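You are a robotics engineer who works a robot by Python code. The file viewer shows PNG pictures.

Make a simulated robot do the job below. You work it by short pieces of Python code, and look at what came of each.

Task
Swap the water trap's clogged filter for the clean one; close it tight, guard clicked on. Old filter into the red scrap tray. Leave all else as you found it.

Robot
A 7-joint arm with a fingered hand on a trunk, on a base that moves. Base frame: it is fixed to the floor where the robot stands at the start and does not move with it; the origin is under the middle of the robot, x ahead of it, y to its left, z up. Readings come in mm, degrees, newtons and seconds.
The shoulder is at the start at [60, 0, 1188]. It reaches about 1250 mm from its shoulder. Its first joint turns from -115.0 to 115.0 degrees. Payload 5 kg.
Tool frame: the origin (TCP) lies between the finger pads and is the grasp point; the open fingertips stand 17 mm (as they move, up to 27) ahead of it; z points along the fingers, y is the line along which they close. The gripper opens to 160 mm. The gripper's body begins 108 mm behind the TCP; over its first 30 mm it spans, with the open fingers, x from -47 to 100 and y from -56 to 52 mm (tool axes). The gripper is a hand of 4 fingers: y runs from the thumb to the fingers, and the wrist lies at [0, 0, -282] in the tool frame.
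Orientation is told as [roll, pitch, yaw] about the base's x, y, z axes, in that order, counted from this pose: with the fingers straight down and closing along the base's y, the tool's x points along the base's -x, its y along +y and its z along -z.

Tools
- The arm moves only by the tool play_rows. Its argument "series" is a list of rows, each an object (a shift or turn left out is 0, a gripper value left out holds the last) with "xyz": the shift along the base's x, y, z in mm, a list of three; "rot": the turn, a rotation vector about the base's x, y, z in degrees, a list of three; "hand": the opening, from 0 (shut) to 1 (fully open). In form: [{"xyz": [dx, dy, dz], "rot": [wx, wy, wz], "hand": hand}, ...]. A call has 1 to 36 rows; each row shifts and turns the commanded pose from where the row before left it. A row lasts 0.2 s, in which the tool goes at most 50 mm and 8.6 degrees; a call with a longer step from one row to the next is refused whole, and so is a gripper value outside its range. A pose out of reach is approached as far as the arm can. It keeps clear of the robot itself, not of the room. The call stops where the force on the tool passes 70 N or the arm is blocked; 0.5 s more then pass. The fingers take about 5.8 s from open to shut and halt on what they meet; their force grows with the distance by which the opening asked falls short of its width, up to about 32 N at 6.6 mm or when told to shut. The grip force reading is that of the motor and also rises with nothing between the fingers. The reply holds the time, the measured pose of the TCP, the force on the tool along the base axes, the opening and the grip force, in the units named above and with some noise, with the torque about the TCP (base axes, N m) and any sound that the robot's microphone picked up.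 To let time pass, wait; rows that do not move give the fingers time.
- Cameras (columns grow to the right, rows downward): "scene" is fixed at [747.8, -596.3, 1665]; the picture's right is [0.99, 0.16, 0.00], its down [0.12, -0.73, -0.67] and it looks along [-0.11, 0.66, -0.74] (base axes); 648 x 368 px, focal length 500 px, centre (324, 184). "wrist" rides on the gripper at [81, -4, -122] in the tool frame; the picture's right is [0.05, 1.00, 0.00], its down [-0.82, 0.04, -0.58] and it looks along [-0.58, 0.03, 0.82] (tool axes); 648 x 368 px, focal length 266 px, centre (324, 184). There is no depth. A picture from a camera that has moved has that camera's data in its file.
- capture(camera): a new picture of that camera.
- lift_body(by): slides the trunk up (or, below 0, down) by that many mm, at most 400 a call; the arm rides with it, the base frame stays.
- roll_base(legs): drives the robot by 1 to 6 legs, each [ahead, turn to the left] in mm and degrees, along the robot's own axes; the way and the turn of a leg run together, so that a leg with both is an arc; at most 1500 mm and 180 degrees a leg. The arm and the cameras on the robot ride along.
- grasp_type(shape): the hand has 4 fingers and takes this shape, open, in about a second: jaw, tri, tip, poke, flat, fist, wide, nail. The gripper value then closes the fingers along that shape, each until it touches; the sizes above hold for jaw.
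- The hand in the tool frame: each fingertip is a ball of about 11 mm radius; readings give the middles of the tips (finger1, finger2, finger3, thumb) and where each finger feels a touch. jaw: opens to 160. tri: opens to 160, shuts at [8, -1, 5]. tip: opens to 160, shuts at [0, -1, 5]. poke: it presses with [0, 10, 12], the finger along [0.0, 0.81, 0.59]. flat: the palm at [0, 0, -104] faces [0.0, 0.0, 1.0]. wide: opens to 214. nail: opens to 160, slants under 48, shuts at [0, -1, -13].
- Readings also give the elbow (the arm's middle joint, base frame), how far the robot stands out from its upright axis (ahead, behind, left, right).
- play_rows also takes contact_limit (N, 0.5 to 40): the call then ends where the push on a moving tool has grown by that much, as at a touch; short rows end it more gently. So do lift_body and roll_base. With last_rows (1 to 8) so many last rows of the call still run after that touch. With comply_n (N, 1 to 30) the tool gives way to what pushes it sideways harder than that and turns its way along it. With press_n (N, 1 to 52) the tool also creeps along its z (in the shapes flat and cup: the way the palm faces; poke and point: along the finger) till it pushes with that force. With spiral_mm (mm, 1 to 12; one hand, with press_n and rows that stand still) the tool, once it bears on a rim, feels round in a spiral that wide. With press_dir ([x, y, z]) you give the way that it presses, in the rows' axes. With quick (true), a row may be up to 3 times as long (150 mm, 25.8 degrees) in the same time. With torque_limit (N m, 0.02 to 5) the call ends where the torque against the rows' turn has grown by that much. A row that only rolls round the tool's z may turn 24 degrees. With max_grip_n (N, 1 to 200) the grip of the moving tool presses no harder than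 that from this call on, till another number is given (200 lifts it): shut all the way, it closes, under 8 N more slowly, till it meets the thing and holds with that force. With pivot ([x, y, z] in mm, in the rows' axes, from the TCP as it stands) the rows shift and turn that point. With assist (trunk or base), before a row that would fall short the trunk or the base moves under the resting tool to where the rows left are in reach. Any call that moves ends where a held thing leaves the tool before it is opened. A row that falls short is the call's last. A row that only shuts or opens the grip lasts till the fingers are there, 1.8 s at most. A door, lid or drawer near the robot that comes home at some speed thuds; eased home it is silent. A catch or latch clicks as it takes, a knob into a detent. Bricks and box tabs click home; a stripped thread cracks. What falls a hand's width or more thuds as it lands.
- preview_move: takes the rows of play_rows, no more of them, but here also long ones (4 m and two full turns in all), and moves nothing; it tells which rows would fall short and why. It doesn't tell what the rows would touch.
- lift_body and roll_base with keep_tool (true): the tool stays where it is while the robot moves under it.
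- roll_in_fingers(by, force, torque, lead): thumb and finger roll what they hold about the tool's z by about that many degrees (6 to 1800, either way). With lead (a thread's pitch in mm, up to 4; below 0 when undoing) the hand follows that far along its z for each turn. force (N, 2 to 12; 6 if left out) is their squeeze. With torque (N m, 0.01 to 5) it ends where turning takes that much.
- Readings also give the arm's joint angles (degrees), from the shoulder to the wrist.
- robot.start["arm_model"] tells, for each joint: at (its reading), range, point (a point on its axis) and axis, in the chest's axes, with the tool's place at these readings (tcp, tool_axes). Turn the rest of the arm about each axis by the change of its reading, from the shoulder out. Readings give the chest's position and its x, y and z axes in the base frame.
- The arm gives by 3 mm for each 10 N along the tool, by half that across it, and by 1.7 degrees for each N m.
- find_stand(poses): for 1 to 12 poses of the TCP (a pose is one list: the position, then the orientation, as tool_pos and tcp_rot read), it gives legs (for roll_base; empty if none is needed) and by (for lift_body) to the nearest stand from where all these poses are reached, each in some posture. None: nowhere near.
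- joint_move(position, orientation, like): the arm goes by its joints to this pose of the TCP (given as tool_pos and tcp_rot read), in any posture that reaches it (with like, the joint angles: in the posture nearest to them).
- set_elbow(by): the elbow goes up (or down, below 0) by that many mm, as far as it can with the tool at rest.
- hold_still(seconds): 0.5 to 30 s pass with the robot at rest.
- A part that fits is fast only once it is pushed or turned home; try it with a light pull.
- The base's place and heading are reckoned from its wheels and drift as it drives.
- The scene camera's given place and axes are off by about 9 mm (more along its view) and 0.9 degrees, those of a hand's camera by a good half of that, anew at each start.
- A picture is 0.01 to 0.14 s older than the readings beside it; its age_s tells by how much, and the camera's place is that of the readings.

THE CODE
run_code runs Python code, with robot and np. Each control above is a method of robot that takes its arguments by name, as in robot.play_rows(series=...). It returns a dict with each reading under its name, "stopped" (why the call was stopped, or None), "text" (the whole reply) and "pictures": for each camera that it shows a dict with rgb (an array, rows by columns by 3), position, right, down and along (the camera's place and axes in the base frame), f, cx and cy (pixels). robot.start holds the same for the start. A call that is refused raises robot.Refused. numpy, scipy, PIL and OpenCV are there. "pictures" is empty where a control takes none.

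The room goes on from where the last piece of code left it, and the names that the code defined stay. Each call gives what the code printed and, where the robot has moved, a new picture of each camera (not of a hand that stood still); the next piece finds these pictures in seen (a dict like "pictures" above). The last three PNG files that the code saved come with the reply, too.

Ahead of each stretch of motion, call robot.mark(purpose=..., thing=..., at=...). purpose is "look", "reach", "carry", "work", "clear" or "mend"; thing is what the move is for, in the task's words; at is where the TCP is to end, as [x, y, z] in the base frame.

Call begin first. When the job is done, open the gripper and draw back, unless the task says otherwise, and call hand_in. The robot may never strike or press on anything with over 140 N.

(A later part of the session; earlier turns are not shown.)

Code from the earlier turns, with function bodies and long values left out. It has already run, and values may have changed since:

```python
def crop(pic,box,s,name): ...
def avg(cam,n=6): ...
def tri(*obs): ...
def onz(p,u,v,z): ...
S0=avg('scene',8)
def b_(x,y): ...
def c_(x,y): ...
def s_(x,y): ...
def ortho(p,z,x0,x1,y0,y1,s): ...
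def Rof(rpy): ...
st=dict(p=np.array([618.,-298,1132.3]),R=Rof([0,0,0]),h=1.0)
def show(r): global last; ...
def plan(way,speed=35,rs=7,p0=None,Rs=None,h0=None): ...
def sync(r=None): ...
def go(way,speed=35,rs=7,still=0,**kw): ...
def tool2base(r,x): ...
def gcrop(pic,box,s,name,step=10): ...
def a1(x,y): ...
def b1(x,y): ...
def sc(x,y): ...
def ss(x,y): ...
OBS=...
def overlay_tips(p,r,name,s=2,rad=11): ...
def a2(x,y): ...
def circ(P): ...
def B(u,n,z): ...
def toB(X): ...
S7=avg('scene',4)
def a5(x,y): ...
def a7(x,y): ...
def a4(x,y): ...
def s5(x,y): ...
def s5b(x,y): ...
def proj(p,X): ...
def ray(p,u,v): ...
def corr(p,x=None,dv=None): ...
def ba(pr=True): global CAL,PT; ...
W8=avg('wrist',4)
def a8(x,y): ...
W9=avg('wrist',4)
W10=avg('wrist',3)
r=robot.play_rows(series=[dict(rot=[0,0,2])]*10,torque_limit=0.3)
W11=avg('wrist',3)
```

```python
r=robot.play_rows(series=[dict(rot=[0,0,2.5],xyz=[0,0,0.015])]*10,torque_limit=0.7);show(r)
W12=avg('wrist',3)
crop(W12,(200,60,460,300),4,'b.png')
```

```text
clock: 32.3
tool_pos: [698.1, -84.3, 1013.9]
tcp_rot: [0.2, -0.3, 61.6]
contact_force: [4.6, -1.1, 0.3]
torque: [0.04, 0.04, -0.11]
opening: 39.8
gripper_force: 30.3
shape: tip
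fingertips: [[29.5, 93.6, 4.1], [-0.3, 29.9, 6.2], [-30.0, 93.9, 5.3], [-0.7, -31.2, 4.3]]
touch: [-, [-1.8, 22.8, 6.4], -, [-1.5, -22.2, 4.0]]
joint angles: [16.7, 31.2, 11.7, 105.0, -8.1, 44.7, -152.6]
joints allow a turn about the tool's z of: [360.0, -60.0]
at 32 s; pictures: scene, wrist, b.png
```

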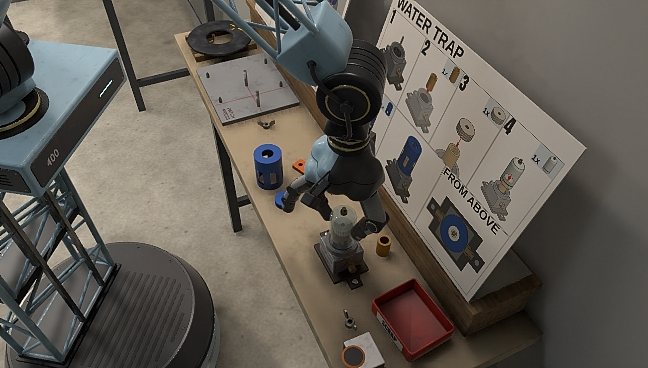

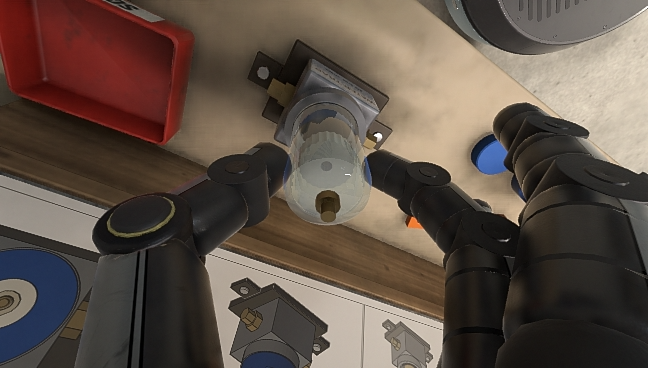

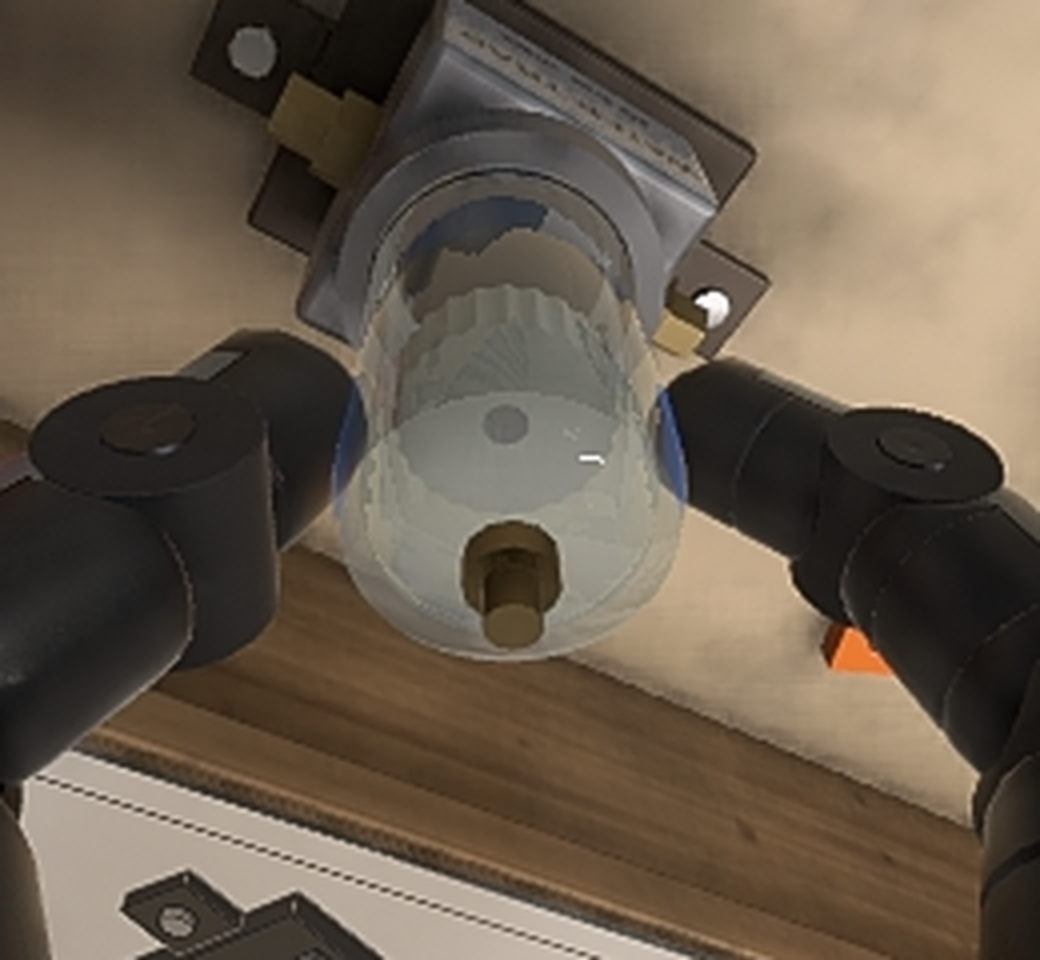

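```python
robot.mark(purpose="work",thing="bowl",at=B(0.8,0,1020).tolist())
r=robot.roll_in_fingers(by=-720,lead=-2,force=9);show(r)
W13=avg('wrist',3);S13=avg('scene',4)
crop(W13,(200,60,460,300),4,'b.png');crop(S13,(310,185,400,285),10,'a.png')
```

```text
clock: 96.5
tool_pos: [699.6, -82.2, 1016.8]
tcp_rot: [1.4, 0.1, 102.3]
contact_force: [0.7, 0.8, 0.6]
mean force: [-0.11, 0.04, -0.12]
torque: [-0.01, -0.01, -0.04]
opening: 78.0
gripper_force: 0.1
shape: tip
fingertips: [[29.6, 120.7, -12.5], [-0.3, 48.5, 6.0], [-30.1, 124.8, -15.9], [-0.1, -52.3, 3.5]]
joint angles: [44.3, 42.3, 51.8, 103.9, -40.2, 55.9, -167.2]
fingers rolled: -401.0
strokes: 6
at 96 s; pictures: scene, wrist, b.png, a.png
```

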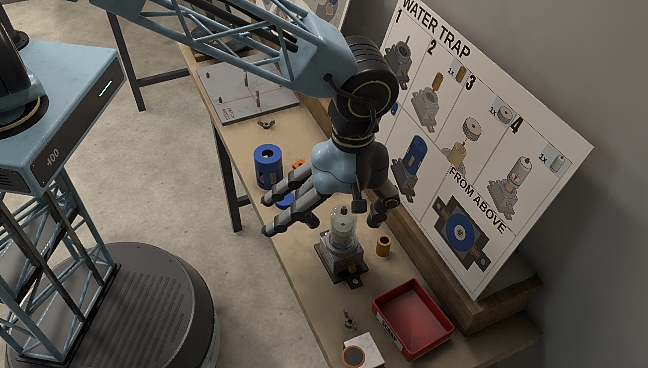

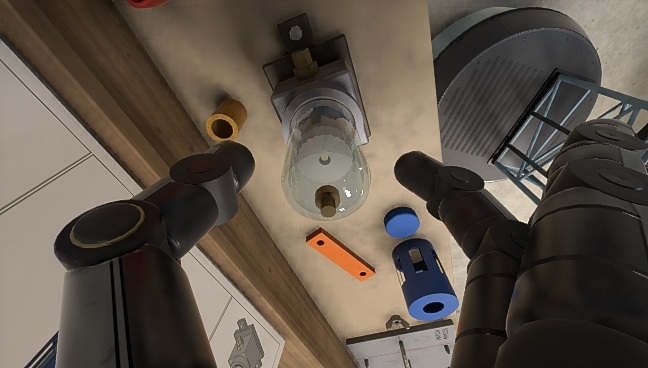

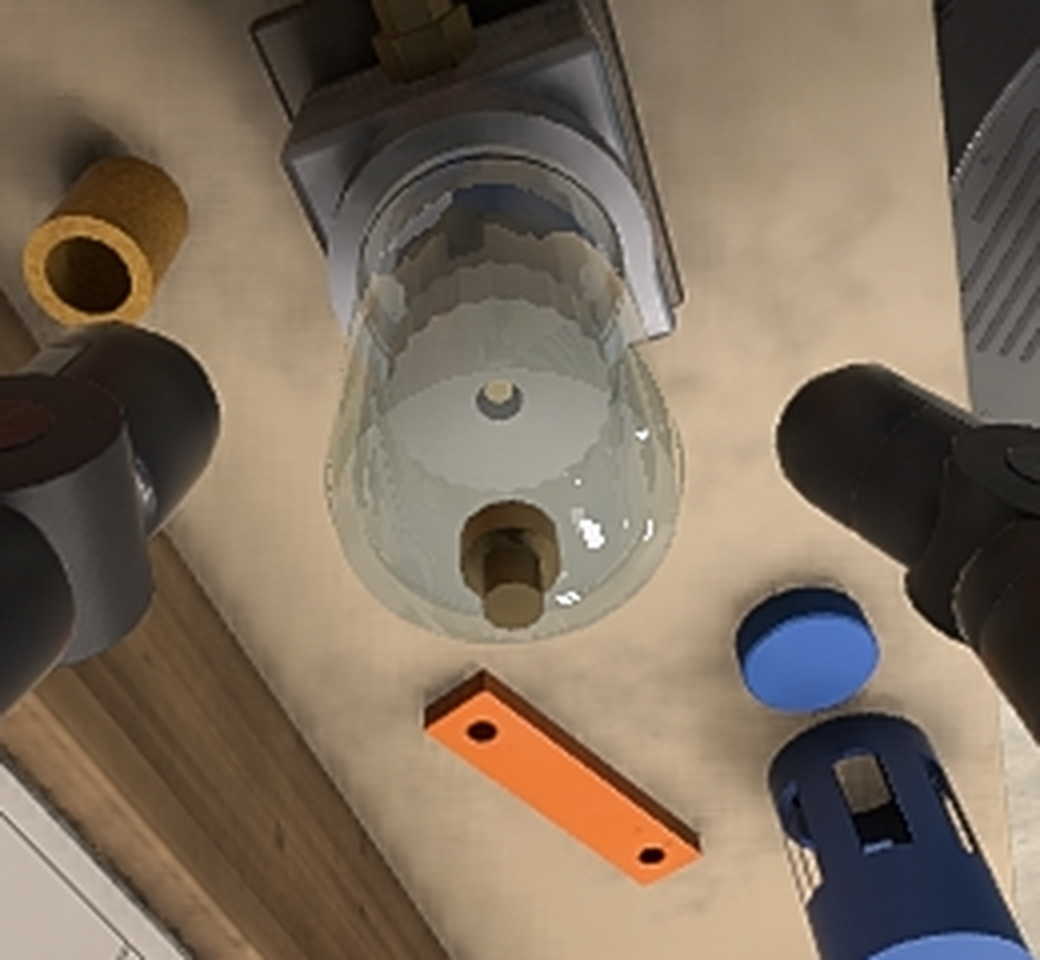

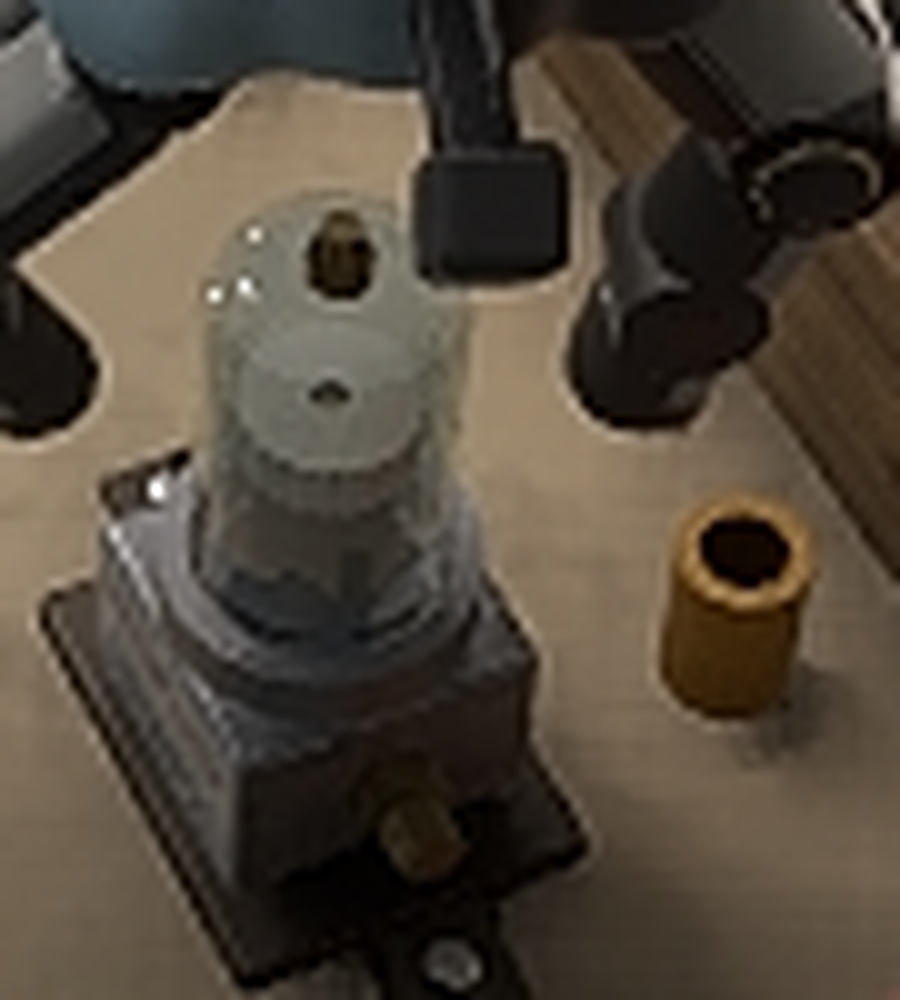

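```python
print(r['text'])
def a13(x,y):return (W13,200+x/4,60+y/4)
def a12(x,y):return (W12,200+x/4,60+y/4)
def a10(x,y):return (W10,200+x/4,60+y/4)
for n,xy in dict(nut=(499,399),ftop=(88,274),ohole=(482,731),ohole2=(651,855),blue=(811,662)).items(): OBS[n].append(a13(*xy))
OBS['boltR'].append((W13,295.7,32.5))
for n,xy in dict(nut=(506,425),nip=(513,626),boltR=(252,52),boltL=(709,308)).items(): OBS[n].append(a12(*xy))
for n,xy in dict(nut=(507,423),nip=(514,623),boltR=(234,181),boltL=(759,202),plR=(286,9),plL=(726,29)).items(): OBS[n].append(a10(*xy))
ba()
def zon(p,u,v,xy):
    o,d=ray(p,u,v);t=(np.array(xy)-o[:2])@d[:2]/(d[:2]@d[:2]);return (o+d*t).round(2)
q=corr(W13);nutp=onz(q,*a13(499,399)[1:],PT['nut'][2]);print('nut',nutp,'nip now',zon(q,*a13(512,606)[1:],nutp[:2]))
q=corr(S0);print('poster corner',toB(onz(q,468.5,302,PT['pcorner'][2])),toB(onz(q,474.5,301,PT['pcorner'][2])))
im=np.concatenate([S7['rgb'][:,330:610],S13['rgb'][:,330:610]],1);crop(im,(0,0,560,368),3,'a.png')
```

```text
clock: 96.5
tool_pos: [699.6, -82.2, 1016.8]
tcp_rot: [1.4, 0.1, 102.3]
contact_force: [0.7, 0.8, 0.6]
mean force: [-0.11, 0.04, -0.12]
torque: [-0.01, -0.01, -0.04]
opening: 78.0
gripper_force: 0.1
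shape: tip
fingertips: [[29.6, 120.7, -12.5], [-0.3, 48.5, 6.0], [-30.1, 124.8, -15.9], [-0.1, -52.3, 3.5]]
joint angles: [44.3, 42.3, 51.8, 103.9, -40.2, 55.9, -167.2]
elbow: [338.1, -224.2, 1540.8]
trunk travel left (down, up): [-543.0, 447.0]
robot x, y, heading: [-2.6, -0.1, 0.1]
stands out: [795.0, 310.0, 350.0, 350.0]
chest position: [-1.0, -0.3, 1189.0]
chest axes: [[1.0, 0.0, -0.0001], [0.0, 1.0, 0.0], [0.0001, 0.0, 1.0]]
fingers rolled: -401.0
strokes: 6
rms 0.8229250273180407 [-2.754 -1.684 -1.49   0.534  0.225 -0.667 -1.783  1.239  2.509 -0.447  0.226  0.385  0.015 -0.001 -0.006 -0.004] [2.838 3.286 5.464 0.17  0.178 0.183 0.627 2.19  3.051 0.13  0.093 0.089 0.035 0.002 0.007 0.004]
[[-0.08 -0.21 -0.03 -0.   -0.02 -0.04]
 [-0.45  0.07  1.27 -0.03 -0.    0.  ]
 [-0.03  1.36  0.06 -0.01 -0.01 -0.05]
 [ 0.07  0.33 -0.53 -0.01  0.02  0.02]
 [ 0.52 -1.25 -0.09  0.04  0.03  0.01]
 [ 0.39 -0.32  0.53  0.05  0.02 -0.01]
 [-0.48  0.53 -0.12 -0.01 -0.01  0.01]
 [ 0.13 -0.41  0.13  0.01  0.01  0.01]
 [ 0.24  0.03  0.07 -0.01  0.01  0.04]
 [-0.44  0.07 -1.08 -0.01 -0.04 -0.  ]]
boltR [ 731.2 -129.8  909.4] [0.6 0.6 3.8] [-56.7   0.9] maxres 1.5
wing [ 731.6 -207.4  912. ] [0.8 0.6 3.8] [-121.3  -42.1] maxres 2.7
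wA [ 763.7 -232.4  937. ] [0.9 0.7 3.8] [-160.   -29.5] maxres 2.0
wB [ 726.8 -256.1  937.1] [0.9 0.7 3.8] [-158.9  -73.4] maxres 1.5
wC [ 792.6 -277.3  937.1] [1.  0.8 3.8] [-213.4  -30.6] maxres 0.8
wD [ 756.  -300.8  936.9] [1.  0.8 3.8] [-212.4  -74.1] maxres 1.1
plR [ 695.5 -137.9  908.5] [0.7 0.6 3.8] [-43.5 -33.2] maxres 1.9
plL [646.3 -65.2 908.7] [0.6 0.6 3.7] [ 44.4 -33.3] maxres 2.6
boltL [666.9 -35.4 909.3] [0.6 0.6 3.7] [57.5  0.4] maxres 2.0
ohole [655.2  86.1 911.9] [0.7 0.7 3.8] [164.8  58.7] maxres 1.2
blue [568.6  32.2 914.1] [0.6 0.6 3.8] [168.5 -43.3] maxres 1.2
gtop [ 699.1  -82.6 1039.1] [0.6 0.5 3.7] [0.4 0.8] maxres 2.9
nip [ 699.2  -82.6 1047.3] [0.6 0.5 3.7] [0.4 0.8] maxres 2.8
pb [ 839.3  -62.7 1057.9] [1.  0.8 3.8] [-61.6 128.1] maxres 0.3
pc [ 872.6 -110.7 1057. ] [1.1 0.8 3.8] [-120.   128.9] maxres 0.7
pcorner [ 906.1 -187.7  992.9] [1.4 1.2 4.1] [-202.5  113.5] maxres 0.4
ohole2 [581.7 134.3 912. ] [0.7 1.  3.8] [245.8  24.7] maxres 0.8
ftop [773.4 -52.8 937.8] [0.7 0.6 3.8] [-16.4  79. ] maxres 2.2
nut [ 699.2  -82.5 1005. ] [0.6 0.5 3.7] [0.4 0.8] maxres 1.6
g2 [525.5  86.8 978.1] [0.9 0.8 4. ] [237.9 -48.5] maxres 0.4
nut [ 699.5  -82.  1005. ] nip now [ 699.61  -81.96 1049.82]
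poster corner [-202.   114.   992.9] [-204.3  123.3  992.9]
at 96 s; pictures: a.png
```

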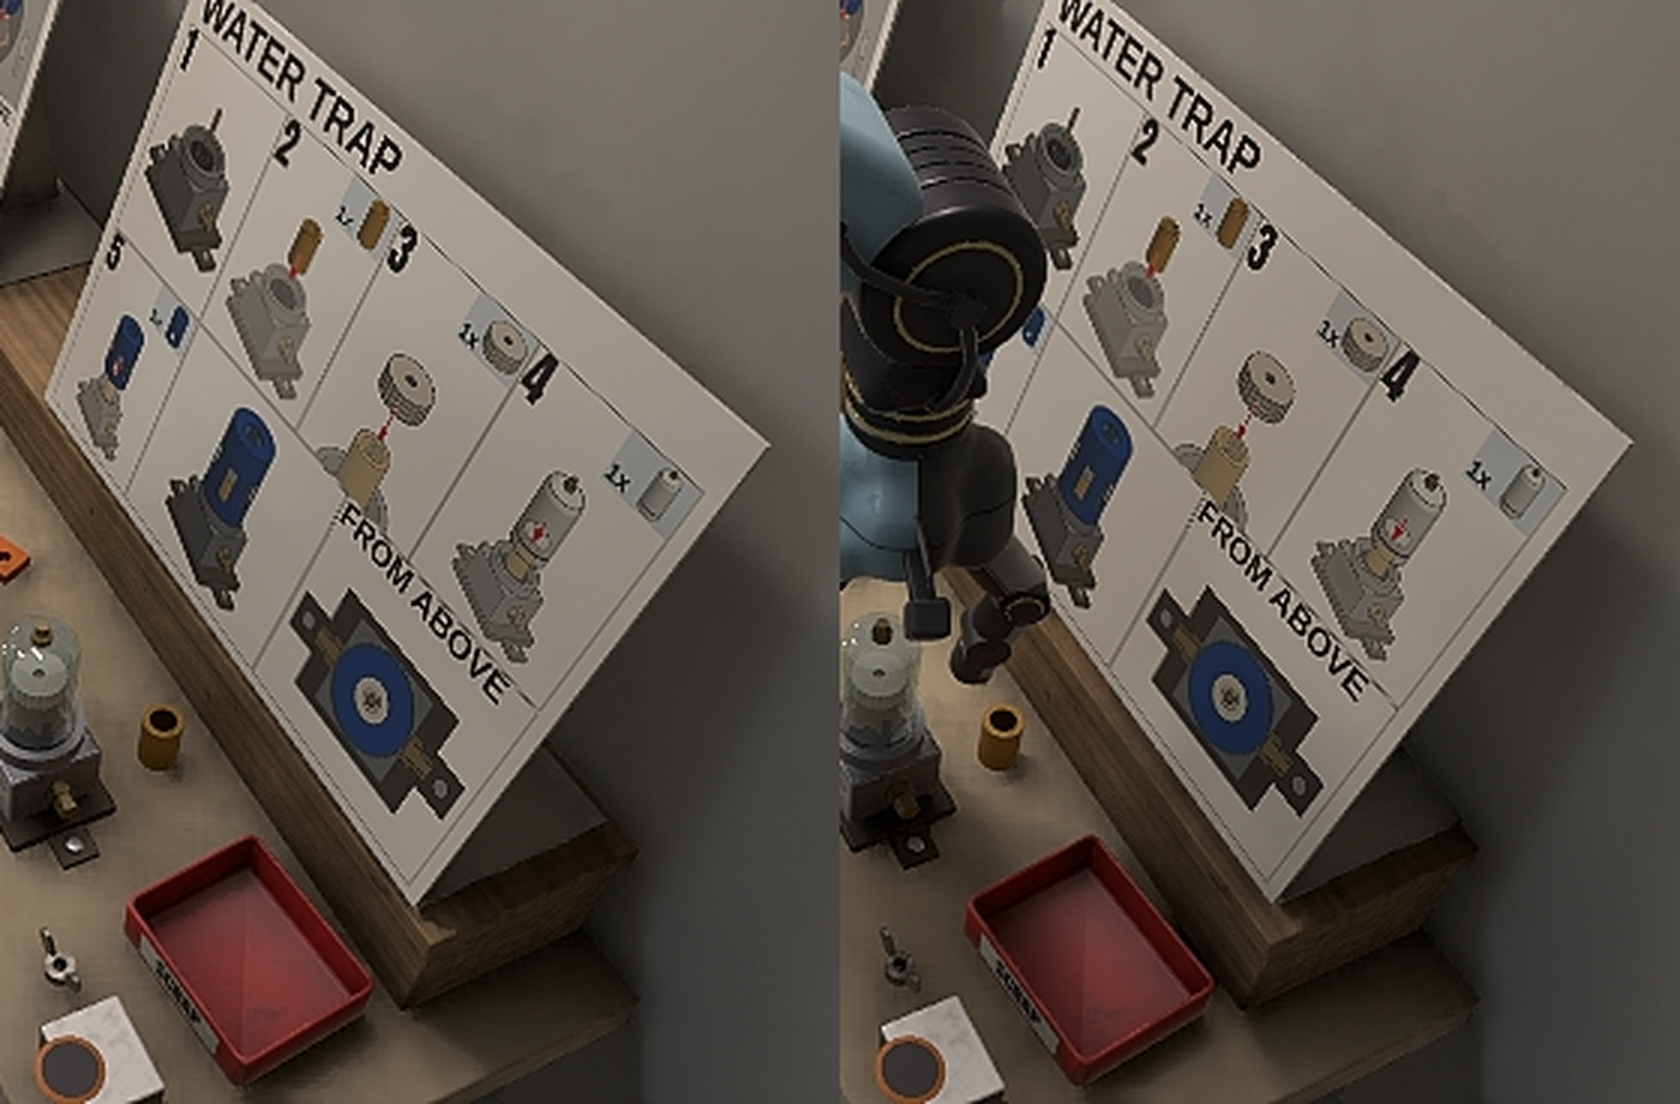

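```python
C0=np.array([699.2,-82.6])
robot.mark(purpose="work",thing="bowl",at=B(0,0,1018).tolist())
r=robot.grasp_type(shape='jaw');show(r);st['h']=1
pv=robot.preview_move(series=[dict()]);print(pv['text'])
print([tool2base(r,t).round(1) for t in r['fingertips']])
print(robot.preview_move(series=[dict(rot=[0,0,-20])]*17)['text'])
```

```text
clock: 97.4
tool_pos: [699.6, -82.2, 1016.8]
tcp_rot: [1.4, 0.1, 102.3]
contact_force: [0.9, -0.5, -0.8]
torque: [0.0, 0.0, -0.01]
opening: 159.7
gripper_force: 0.0
shape: jaw
fingertips: [[30.1, 90.5, 6.7], [-0.4, 88.3, 6.5], [-30.7, 91.3, 5.9], [-0.7, -89.0, 5.6]]
joint angles: [44.3, 42.3, 51.8, 103.9, -40.2, 55.8, -167.2]
every row is in reach
fingertips at the last pose, as now bent (base frame): [[617.0, -131.0, 1013.0], [613.0, -101.0, 1012.0], [604.0, -73.0, 1013.0], [786.0, -63.0, 1008.0]]
[array([ 617.5, -130.9, 1012.4]), array([ 613.1, -100.7, 1012.5]), array([ 603.7,  -71.7, 1013.1]), array([ 786.3,  -62.6, 1009. ])]
every row is in reach
fingertips at the last pose, as now bent (base frame): [[638.0, -157.0, 1013.0], [625.0, -130.0, 1012.0], [606.0, -106.0, 1013.0], [774.0, -35.0, 1008.0]]
at 97 s; pictures: scene, wrist
```

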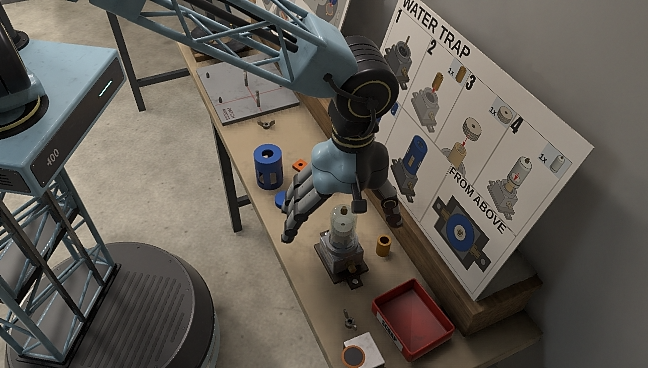

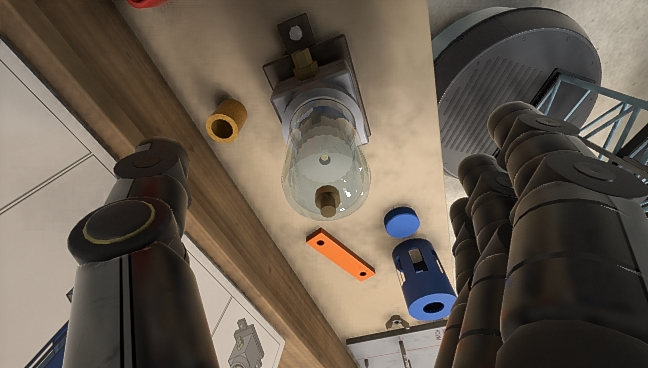

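```python
def spin_rows(deg,dz=0,step=20,hand=None):
    n=int(np.ceil(abs(deg)/step))+1;w=np.ones(n)
    if n>2:w[0]=w[-1]=.5
    w/=w.sum()
    rows=[dict(rot=[0,0,float(deg*a)],xyz=[0,0,float(dz*a)]) for a in w]
    if hand is not None:
        for q in rows:q['hand']=hand
    return rows
sync(r)
rows,(p,R,h)=plan([(B(0,0,1018),(0,0,94.3),0.37)],rs=8.3)
rows+=spin_rows(-310,hand=0.37)
r=robot.play_rows(series=rows);show(r)
st.update(p=p,R=Rof([0,0,-215.7]),h=0.37);YAW=-215.7
W14=avg('wrist',3);r14=r
crop(W14,(200,60,460,300),4,'b.png')
```

```text
clock: 101.5
tool_pos: [699.4, -82.4, 1017.3]
tcp_rot: [-0.2, -0.2, 144.1]
contact_force: [0.3, -0.1, 0.5]
torque: [0.01, 0.01, 0.02]
opening: 59.5
gripper_force: 0.1
shape: jaw
fingertips: [[29.3, 39.7, 5.9], [0.3, 39.4, 5.9], [-30.5, 39.9, 6.0], [-0.7, -41.6, 4.0]]
joint angles: [-11.2, 32.6, -24.4, 104.9, 18.2, 46.4, 103.4]
joints allow a turn about the tool's z of: [100.0, -340.0]
at 101 s; pictures: scene, wrist, b.png
```

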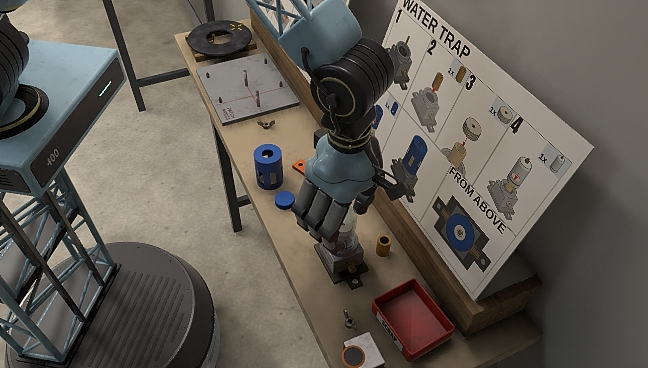

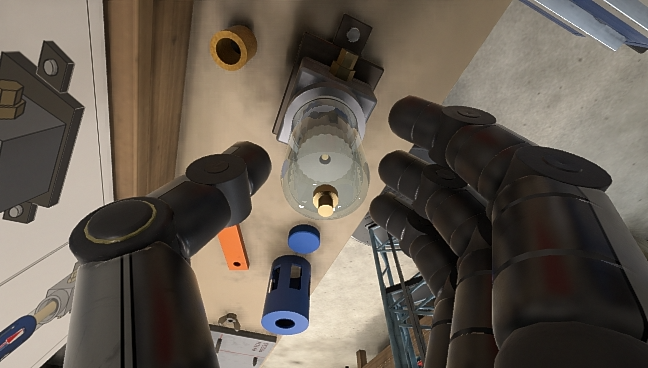

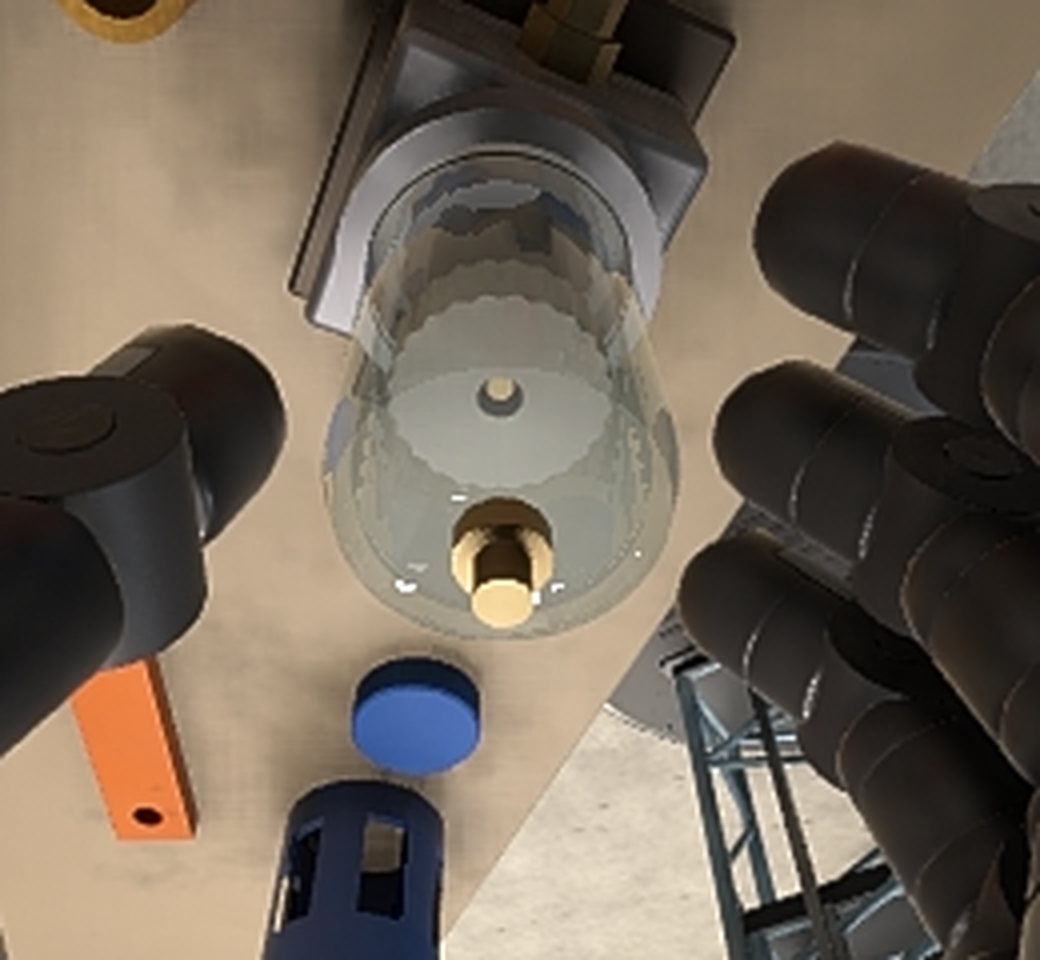

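```python
r=robot.play_rows(series=[dict(hand=0.2)],max_grip_n=20);show(r);st['h']=0.2
W15=avg('wrist',2)
if r['gripper_force']>5 and np.linalg.norm(r['contact_force'])<8:
    r=robot.play_rows(series=spin_rows(260,dz=2.2,step=16),torque_limit=0.6);show(r)
    if not r['stopped']: YAW+=260;st['R']=Rof([0,0,YAW]);st['p']=st['p']+[0,0,2.2]
W16=avg('wrist',3);r16=r
crop(W15,(200,60,460,300),4,'a.png');crop(W16,(200,60,460,300),4,'b.png')
```

```text
clock: 103.4
tool_pos: [700.9, -79.7, 1016.3]
tcp_rot: [0.0, -0.2, 144.5]
contact_force: [3.5, 5.4, -0.4]
mean force: [1.52, 1.77, 0.15]
torque: [-0.1, 0.02, -0.01]
opening: 35.1
gripper_force: 17.9
shape: jaw
fingertips: [[29.7, 19.1, 3.9], [-0.1, 32.1, 5.9], [-29.5, 17.5, 4.0], [-0.2, -30.4, 3.4]]
touch: [-, [-0.1, 25.1, 6.0], -, [0.0, -20.1, 3.5]]
joint angles: [-11.3, 32.7, -24.3, 104.8, 18.0, 46.5, 103.4]
joints allow a turn about the tool's z of: [100.0, -340.0]
clock: 107.6
tool_pos: [700.8, -83.3, 1019.6]
tcp_rot: [0.0, -0.2, 44.3]
contact_force: [3.2, -0.2, -2.2]
torque: [0.03, 0.0, -0.02]
opening: 33.1
gripper_force: 5.4
shape: jaw
fingertips: [[30.6, 22.4, 5.3], [0.8, 31.7, 7.2], [-30.3, 21.0, 5.3], [0.2, -31.8, 4.6]]
touch: [-, [-0.3, 24.1, 7.1], -, [0.2, -21.1, 4.6]]
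joint angles: [36.4, 35.9, 38.5, 104.9, -28.6, 49.1, -118.3]
joints allow a turn about the tool's z of: [360.0, -80.0]
at 108 s; pictures: scene, wrist, a.png, b.png
```

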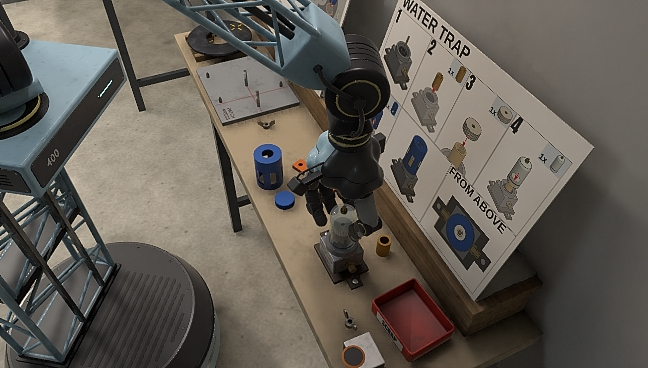

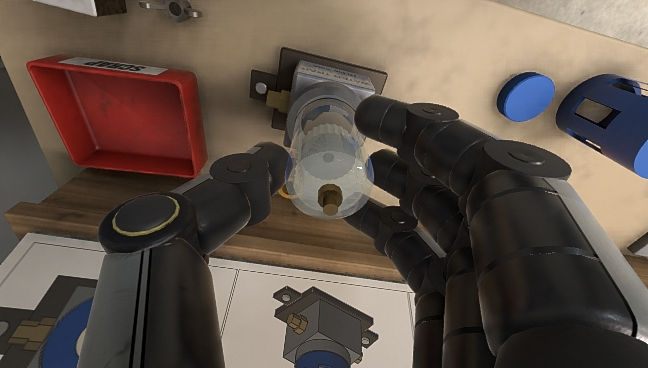

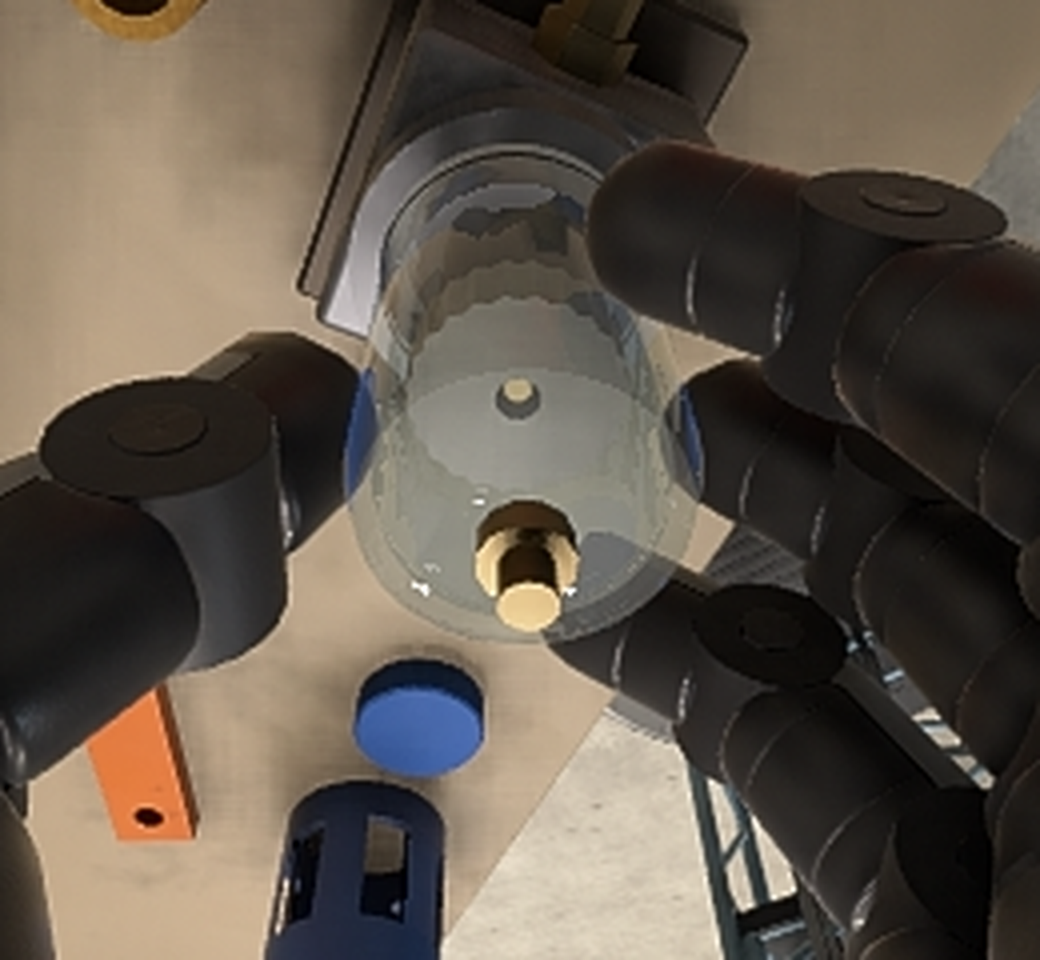

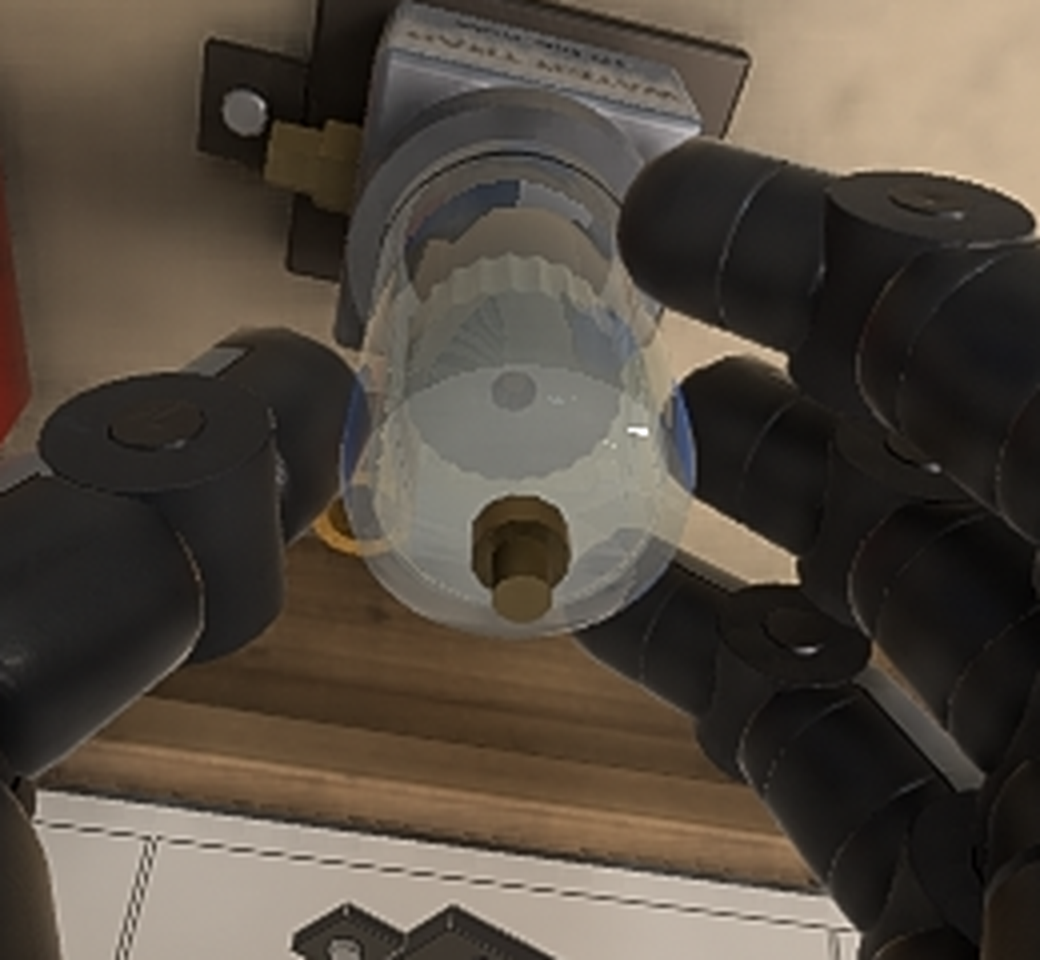

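```python
def nipz(W,nut,nip):
    q=corr(W);f=lambda xy:(200+xy[0]/4,60+xy[1]/4)
    nutp=onz(q,*f(nut),PT['nut'][2]);return nutp,zon(q,*f(nip),nutp[:2])
print(nipz(W10,(507,423),(514,623)),nipz(W12,(506,425),(513,626)))
print(nipz(W14,(500,397),(502,603)),nipz(W15,(517,399),(528,606)),nipz(W16,(513,391),(522,599)))
```

```text
(array([ 699.7,  -82.3, 1005. ]), array([ 699.71,  -82.31, 1047.39])) (array([ 698.4,  -82.9, 1005. ]), array([ 698.4 ,  -82.9 , 1047.09]))
(array([ 700.6,  -81.7, 1005. ]), array([ 700.66,  -81.6 , 1049.63])) (array([ 700.2,  -82.7, 1005. ]), array([ 700.08,  -82.91, 1049.74])) (array([ 699.2,  -82.7, 1005. ]), array([ 699.14,  -82.65, 1050.85]))
at 108 s; pictures: none, as the robot has not moved
```

```python
r=robot.play_rows(series=[dict(hand=0.17)]+[dict(xyz=[0,0,1])]*6,contact_limit=4);show(r);st['h']=0.17
W17=avg('wrist',3);crop(W17,(200,60,460,300),4,'a.png')
```

```text
clock: 108.8
tool_pos: [701.4, -84.1, 1018.2]
tcp_rot: [0.1, -0.3, 44.5]
contact_force: [3.8, -2.1, -3.1]
torque: [0.1, 0.11, -0.04]
opening: 31.2
gripper_force: 20.1
shape: jaw
fingertips: [[30.5, 16.5, 3.1], [0.2, 33.0, 6.5], [-29.9, 15.0, 2.7], [-0.1, -29.1, 4.8]]
touch: [-, [0.2, 25.1, 6.8], -, [0.2, -18.3, 4.4]]
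joint angles: [36.4, 36.0, 38.5, 104.7, -28.6, 49.2, -118.6]
joints allow a turn about the tool's z of: [360.0, -80.0]
stopped in row 4: the force on the tool changed by as much as was asked; the commanded pose now lies on the row's line, as far along as the tool got
at 109 s; pictures: scene, wrist, a.png
```

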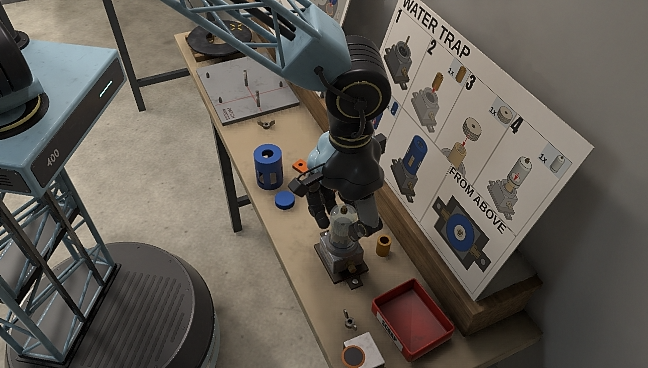

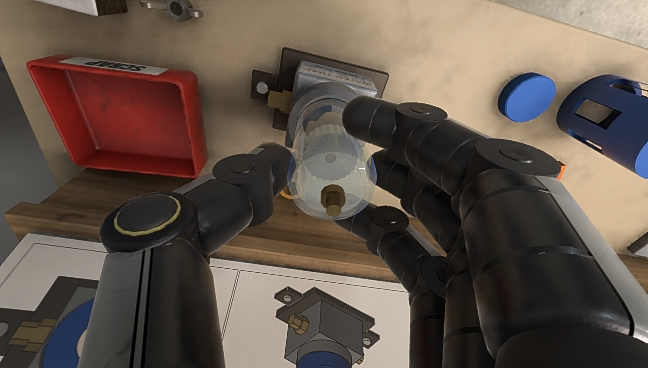

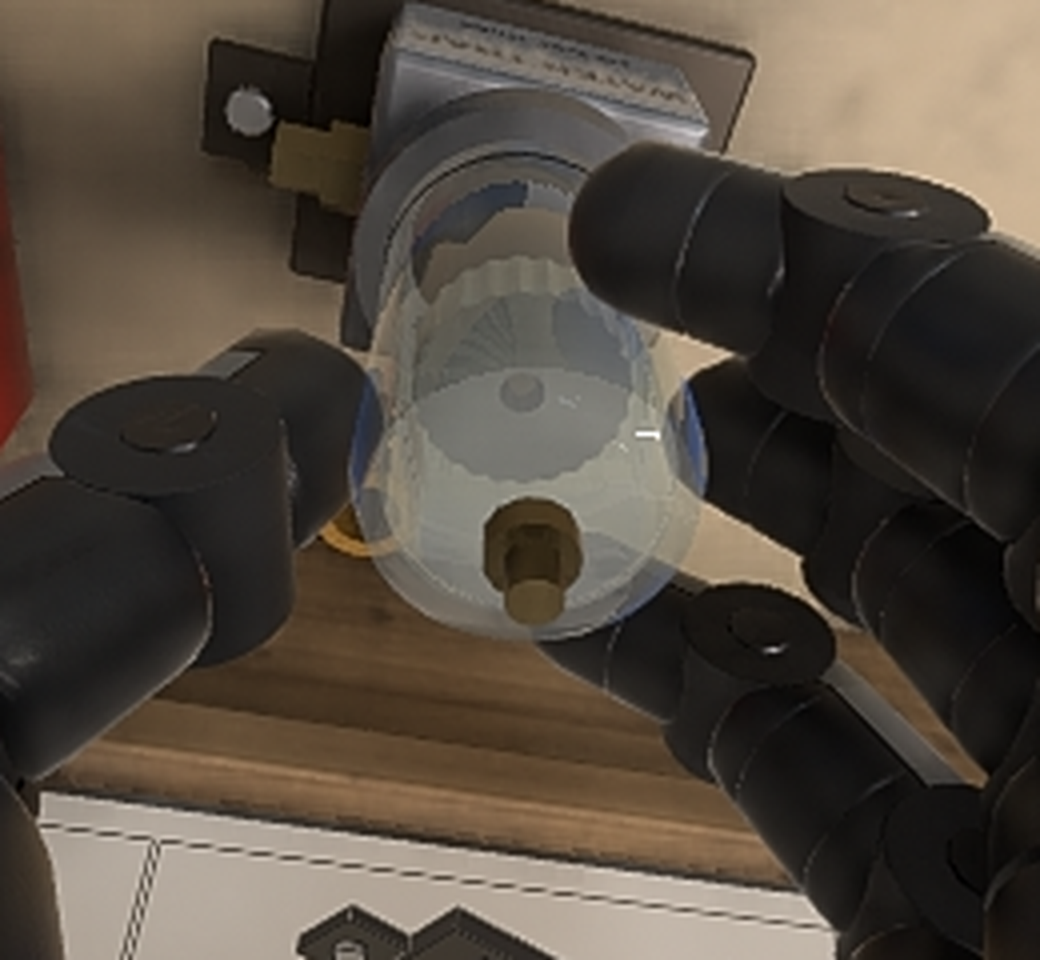

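```python
def ydir(yaw):return np.array([-np.sin(np.radians(yaw)),np.cos(np.radians(yaw)),0])
def xdir(yaw):return -np.array([np.cos(np.radians(yaw)),np.sin(np.radians(yaw)),0])
st['p'][2]=1019.5
def rewind(to,pos,hand):
    global YAW
    rows=spin_rows(to-YAW,hand=hand,step=21);d=(np.array(pos)-st['p'])/len(rows)
    for q in rows:q['xyz']=d.tolist()
    r=robot.play_rows(series=[dict(hand=hand)]+rows);show(r)
    assert not r['stopped']
    YAW=to;st.update(p=np.array(pos,float),R=Rof([0,0,to]),h=hand);return r
def stroke(deg,dz,off,step=16,still=0,**kw):
    global YAW
    pv=off*ydir(YAW)
    r=robot.play_rows(series=spin_rows(deg,dz=dz,step=step)+[dict()]*still,pivot=pv.tolist(),**kw);show(r)
    if r['stopped']:
        YAW+= np.sign(deg)*(((r['tcp_rot'][2]-YAW)*np.sign(deg)+10)%360-10);sync(r)
    else:
        YAW+=deg;st['p']=st['p']+pv-off*ydir(YAW)+[0,0,dz];st['R']=Rof([0,0,YAW])
        if 'press_n' in kw: st['p'][2]=r['tool_pos'][2]
    return r
r=rewind(-226,B(0,0,1019)-2.7*ydir(-226),0.38)
r=robot.play_rows(series=[dict(hand=0.18)]);show(r)
r=stroke(260,2.6,2.7,torque_limit=0.6,still=2)
W18=avg('wrist',3);crop(W18,(200,60,460,300),4,'a.png')
```

```text
clock: 113.7
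tool_pos: [700.8, -80.5, 1018.5]
tcp_rot: [-0.1, -0.2, 133.7]
contact_force: [0.4, 0.1, -1.1]
torque: [-0.02, 0.0, -0.02]
opening: 60.9
gripper_force: 0.1
shape: jaw
fingertips: [[29.6, 41.2, 6.0], [-0.6, 40.7, 7.3], [-30.1, 40.9, 6.7], [0.0, -43.7, 3.7]]
joint angles: [-13.3, 33.0, -26.9, 104.9, 20.0, 46.9, 112.5]
joints allow a turn about the tool's z of: [90.0, -350.0]
clock: 115.1
tool_pos: [699.8, -78.9, 1018.1]
tcp_rot: [0.1, -0.2, 134.0]
contact_force: [3.2, 2.5, -0.8]
mean force: [0.61, 0.71, -0.12]
torque: [-0.07, 0.07, -0.01]
opening: 36.2
gripper_force: 19.9
shape: jaw
fingertips: [[29.6, 19.6, 3.3], [0.0, 33.6, 6.7], [-30.0, 20.3, 3.9], [0.1, -28.9, 2.9]]
touch: [-, [-0.3, 25.6, 7.0], -, [-0.3, -18.9, 3.8]]
joint angles: [-13.4, 33.1, -26.9, 104.7, 19.8, 46.9, 112.5]
joints allow a turn about the tool's z of: [90.0, -350.0]
clock: 119.6
tool_pos: [699.6, -87.4, 1021.6]
tcp_rot: [0.0, -0.1, 34.0]
contact_force: [-0.5, 0.1, 0.5]
mean force: [-0.19, 0.47, -0.22]
torque: [0.04, 0.0, -0.01]
opening: 31.0
gripper_force: 11.7
shape: jaw
fingertips: [[30.0, 17.6, 4.7], [0.2, 34.2, 7.2], [-30.3, 20.4, 5.2], [0.1, -28.8, 4.4]]
touch: [-, [0.2, 25.6, 7.1], -, [-0.1, -19.1, 4.6]]
joint angles: [34.5, 34.7, 35.6, 104.8, -26.1, 48.7, -110.2]
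joints allow a turn about the tool's z of: [350.0, -90.0]
at 120 s; pictures: scene, wrist, a.png
```

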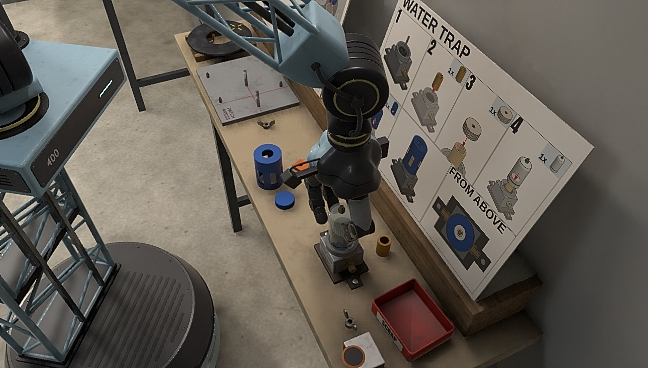

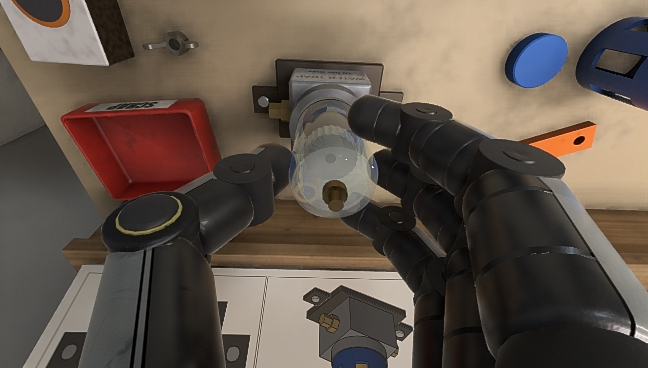

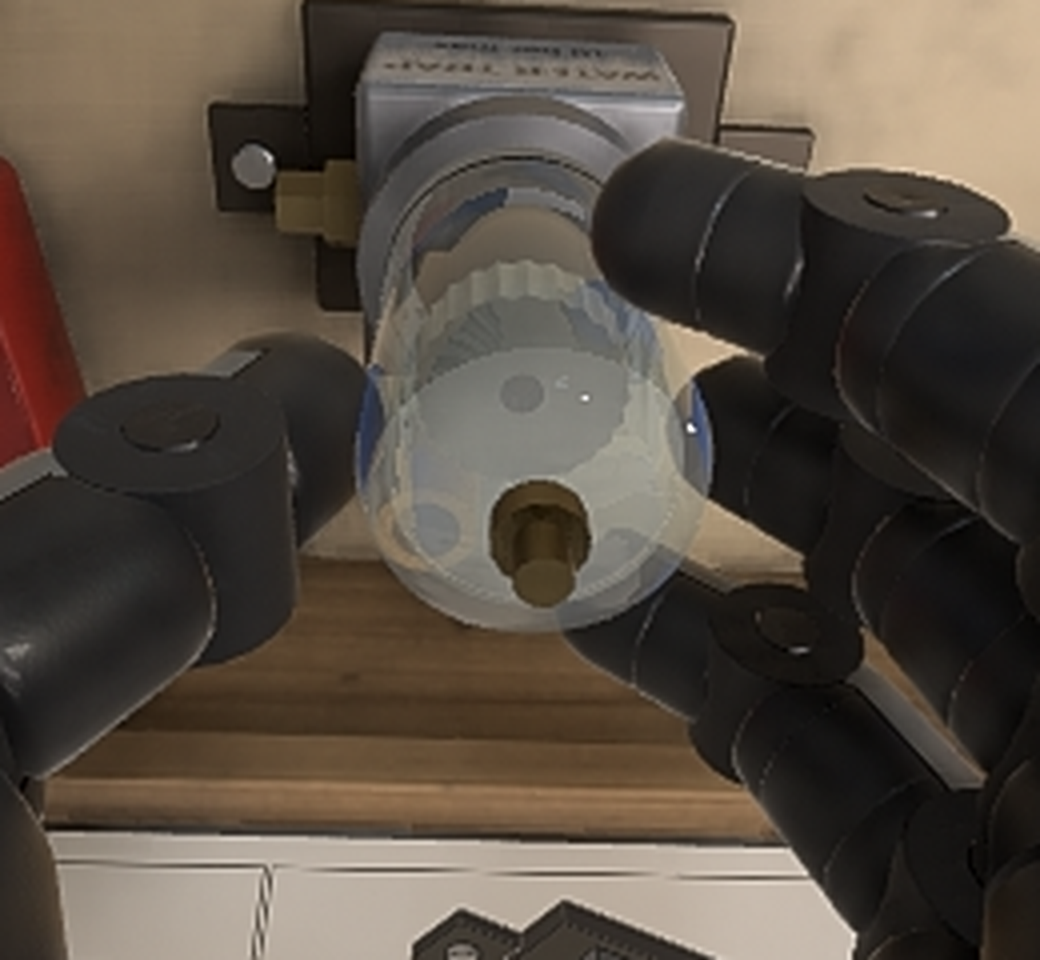

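```python
BOWL_OFF=st['p'].copy();print(BOWL_OFF)
robot.mark(purpose="carry",thing="bowl",at=B(110,5,963).tolist())
r=go([(st['p']+[0,0,8],None,0.18,3),(st['p']+[0,0,62],None,0.18,5)],contact_limit=5)
W19=avg('wrist',3);S19=avg('scene',5);r19=r
crop(W19,(200,20,460,260),4,'a.png');crop(S19,(300,160,400,285),8,'b.png')
```

```text
[ 700.70982084  -84.83840145 1021.6       ]
clock: 123.0
tool_pos: [700.7, -85.0, 1083.6]
tcp_rot: [0.1, -0.1, 33.8]
contact_force: [-0.4, 0.6, -1.3]
torque: [-0.01, 0.04, -0.03]
opening: 31.3
gripper_force: 12.0
shape: jaw
fingertips: [[30.0, 17.6, 4.7], [0.4, 33.0, 7.6], [-30.3, 20.4, 5.2], [0.1, -28.8, 4.4]]
touch: [-, [0.1, 27.0, 6.7], -, [-0.4, -18.7, 4.4]]
joint angles: [36.2, 30.8, 38.0, 102.4, -22.7, 54.6, -112.7]
joints allow a turn about the tool's z of: [350.0, -90.0]
at 123 s; pictures: scene, wrist, a.png, b.png
```

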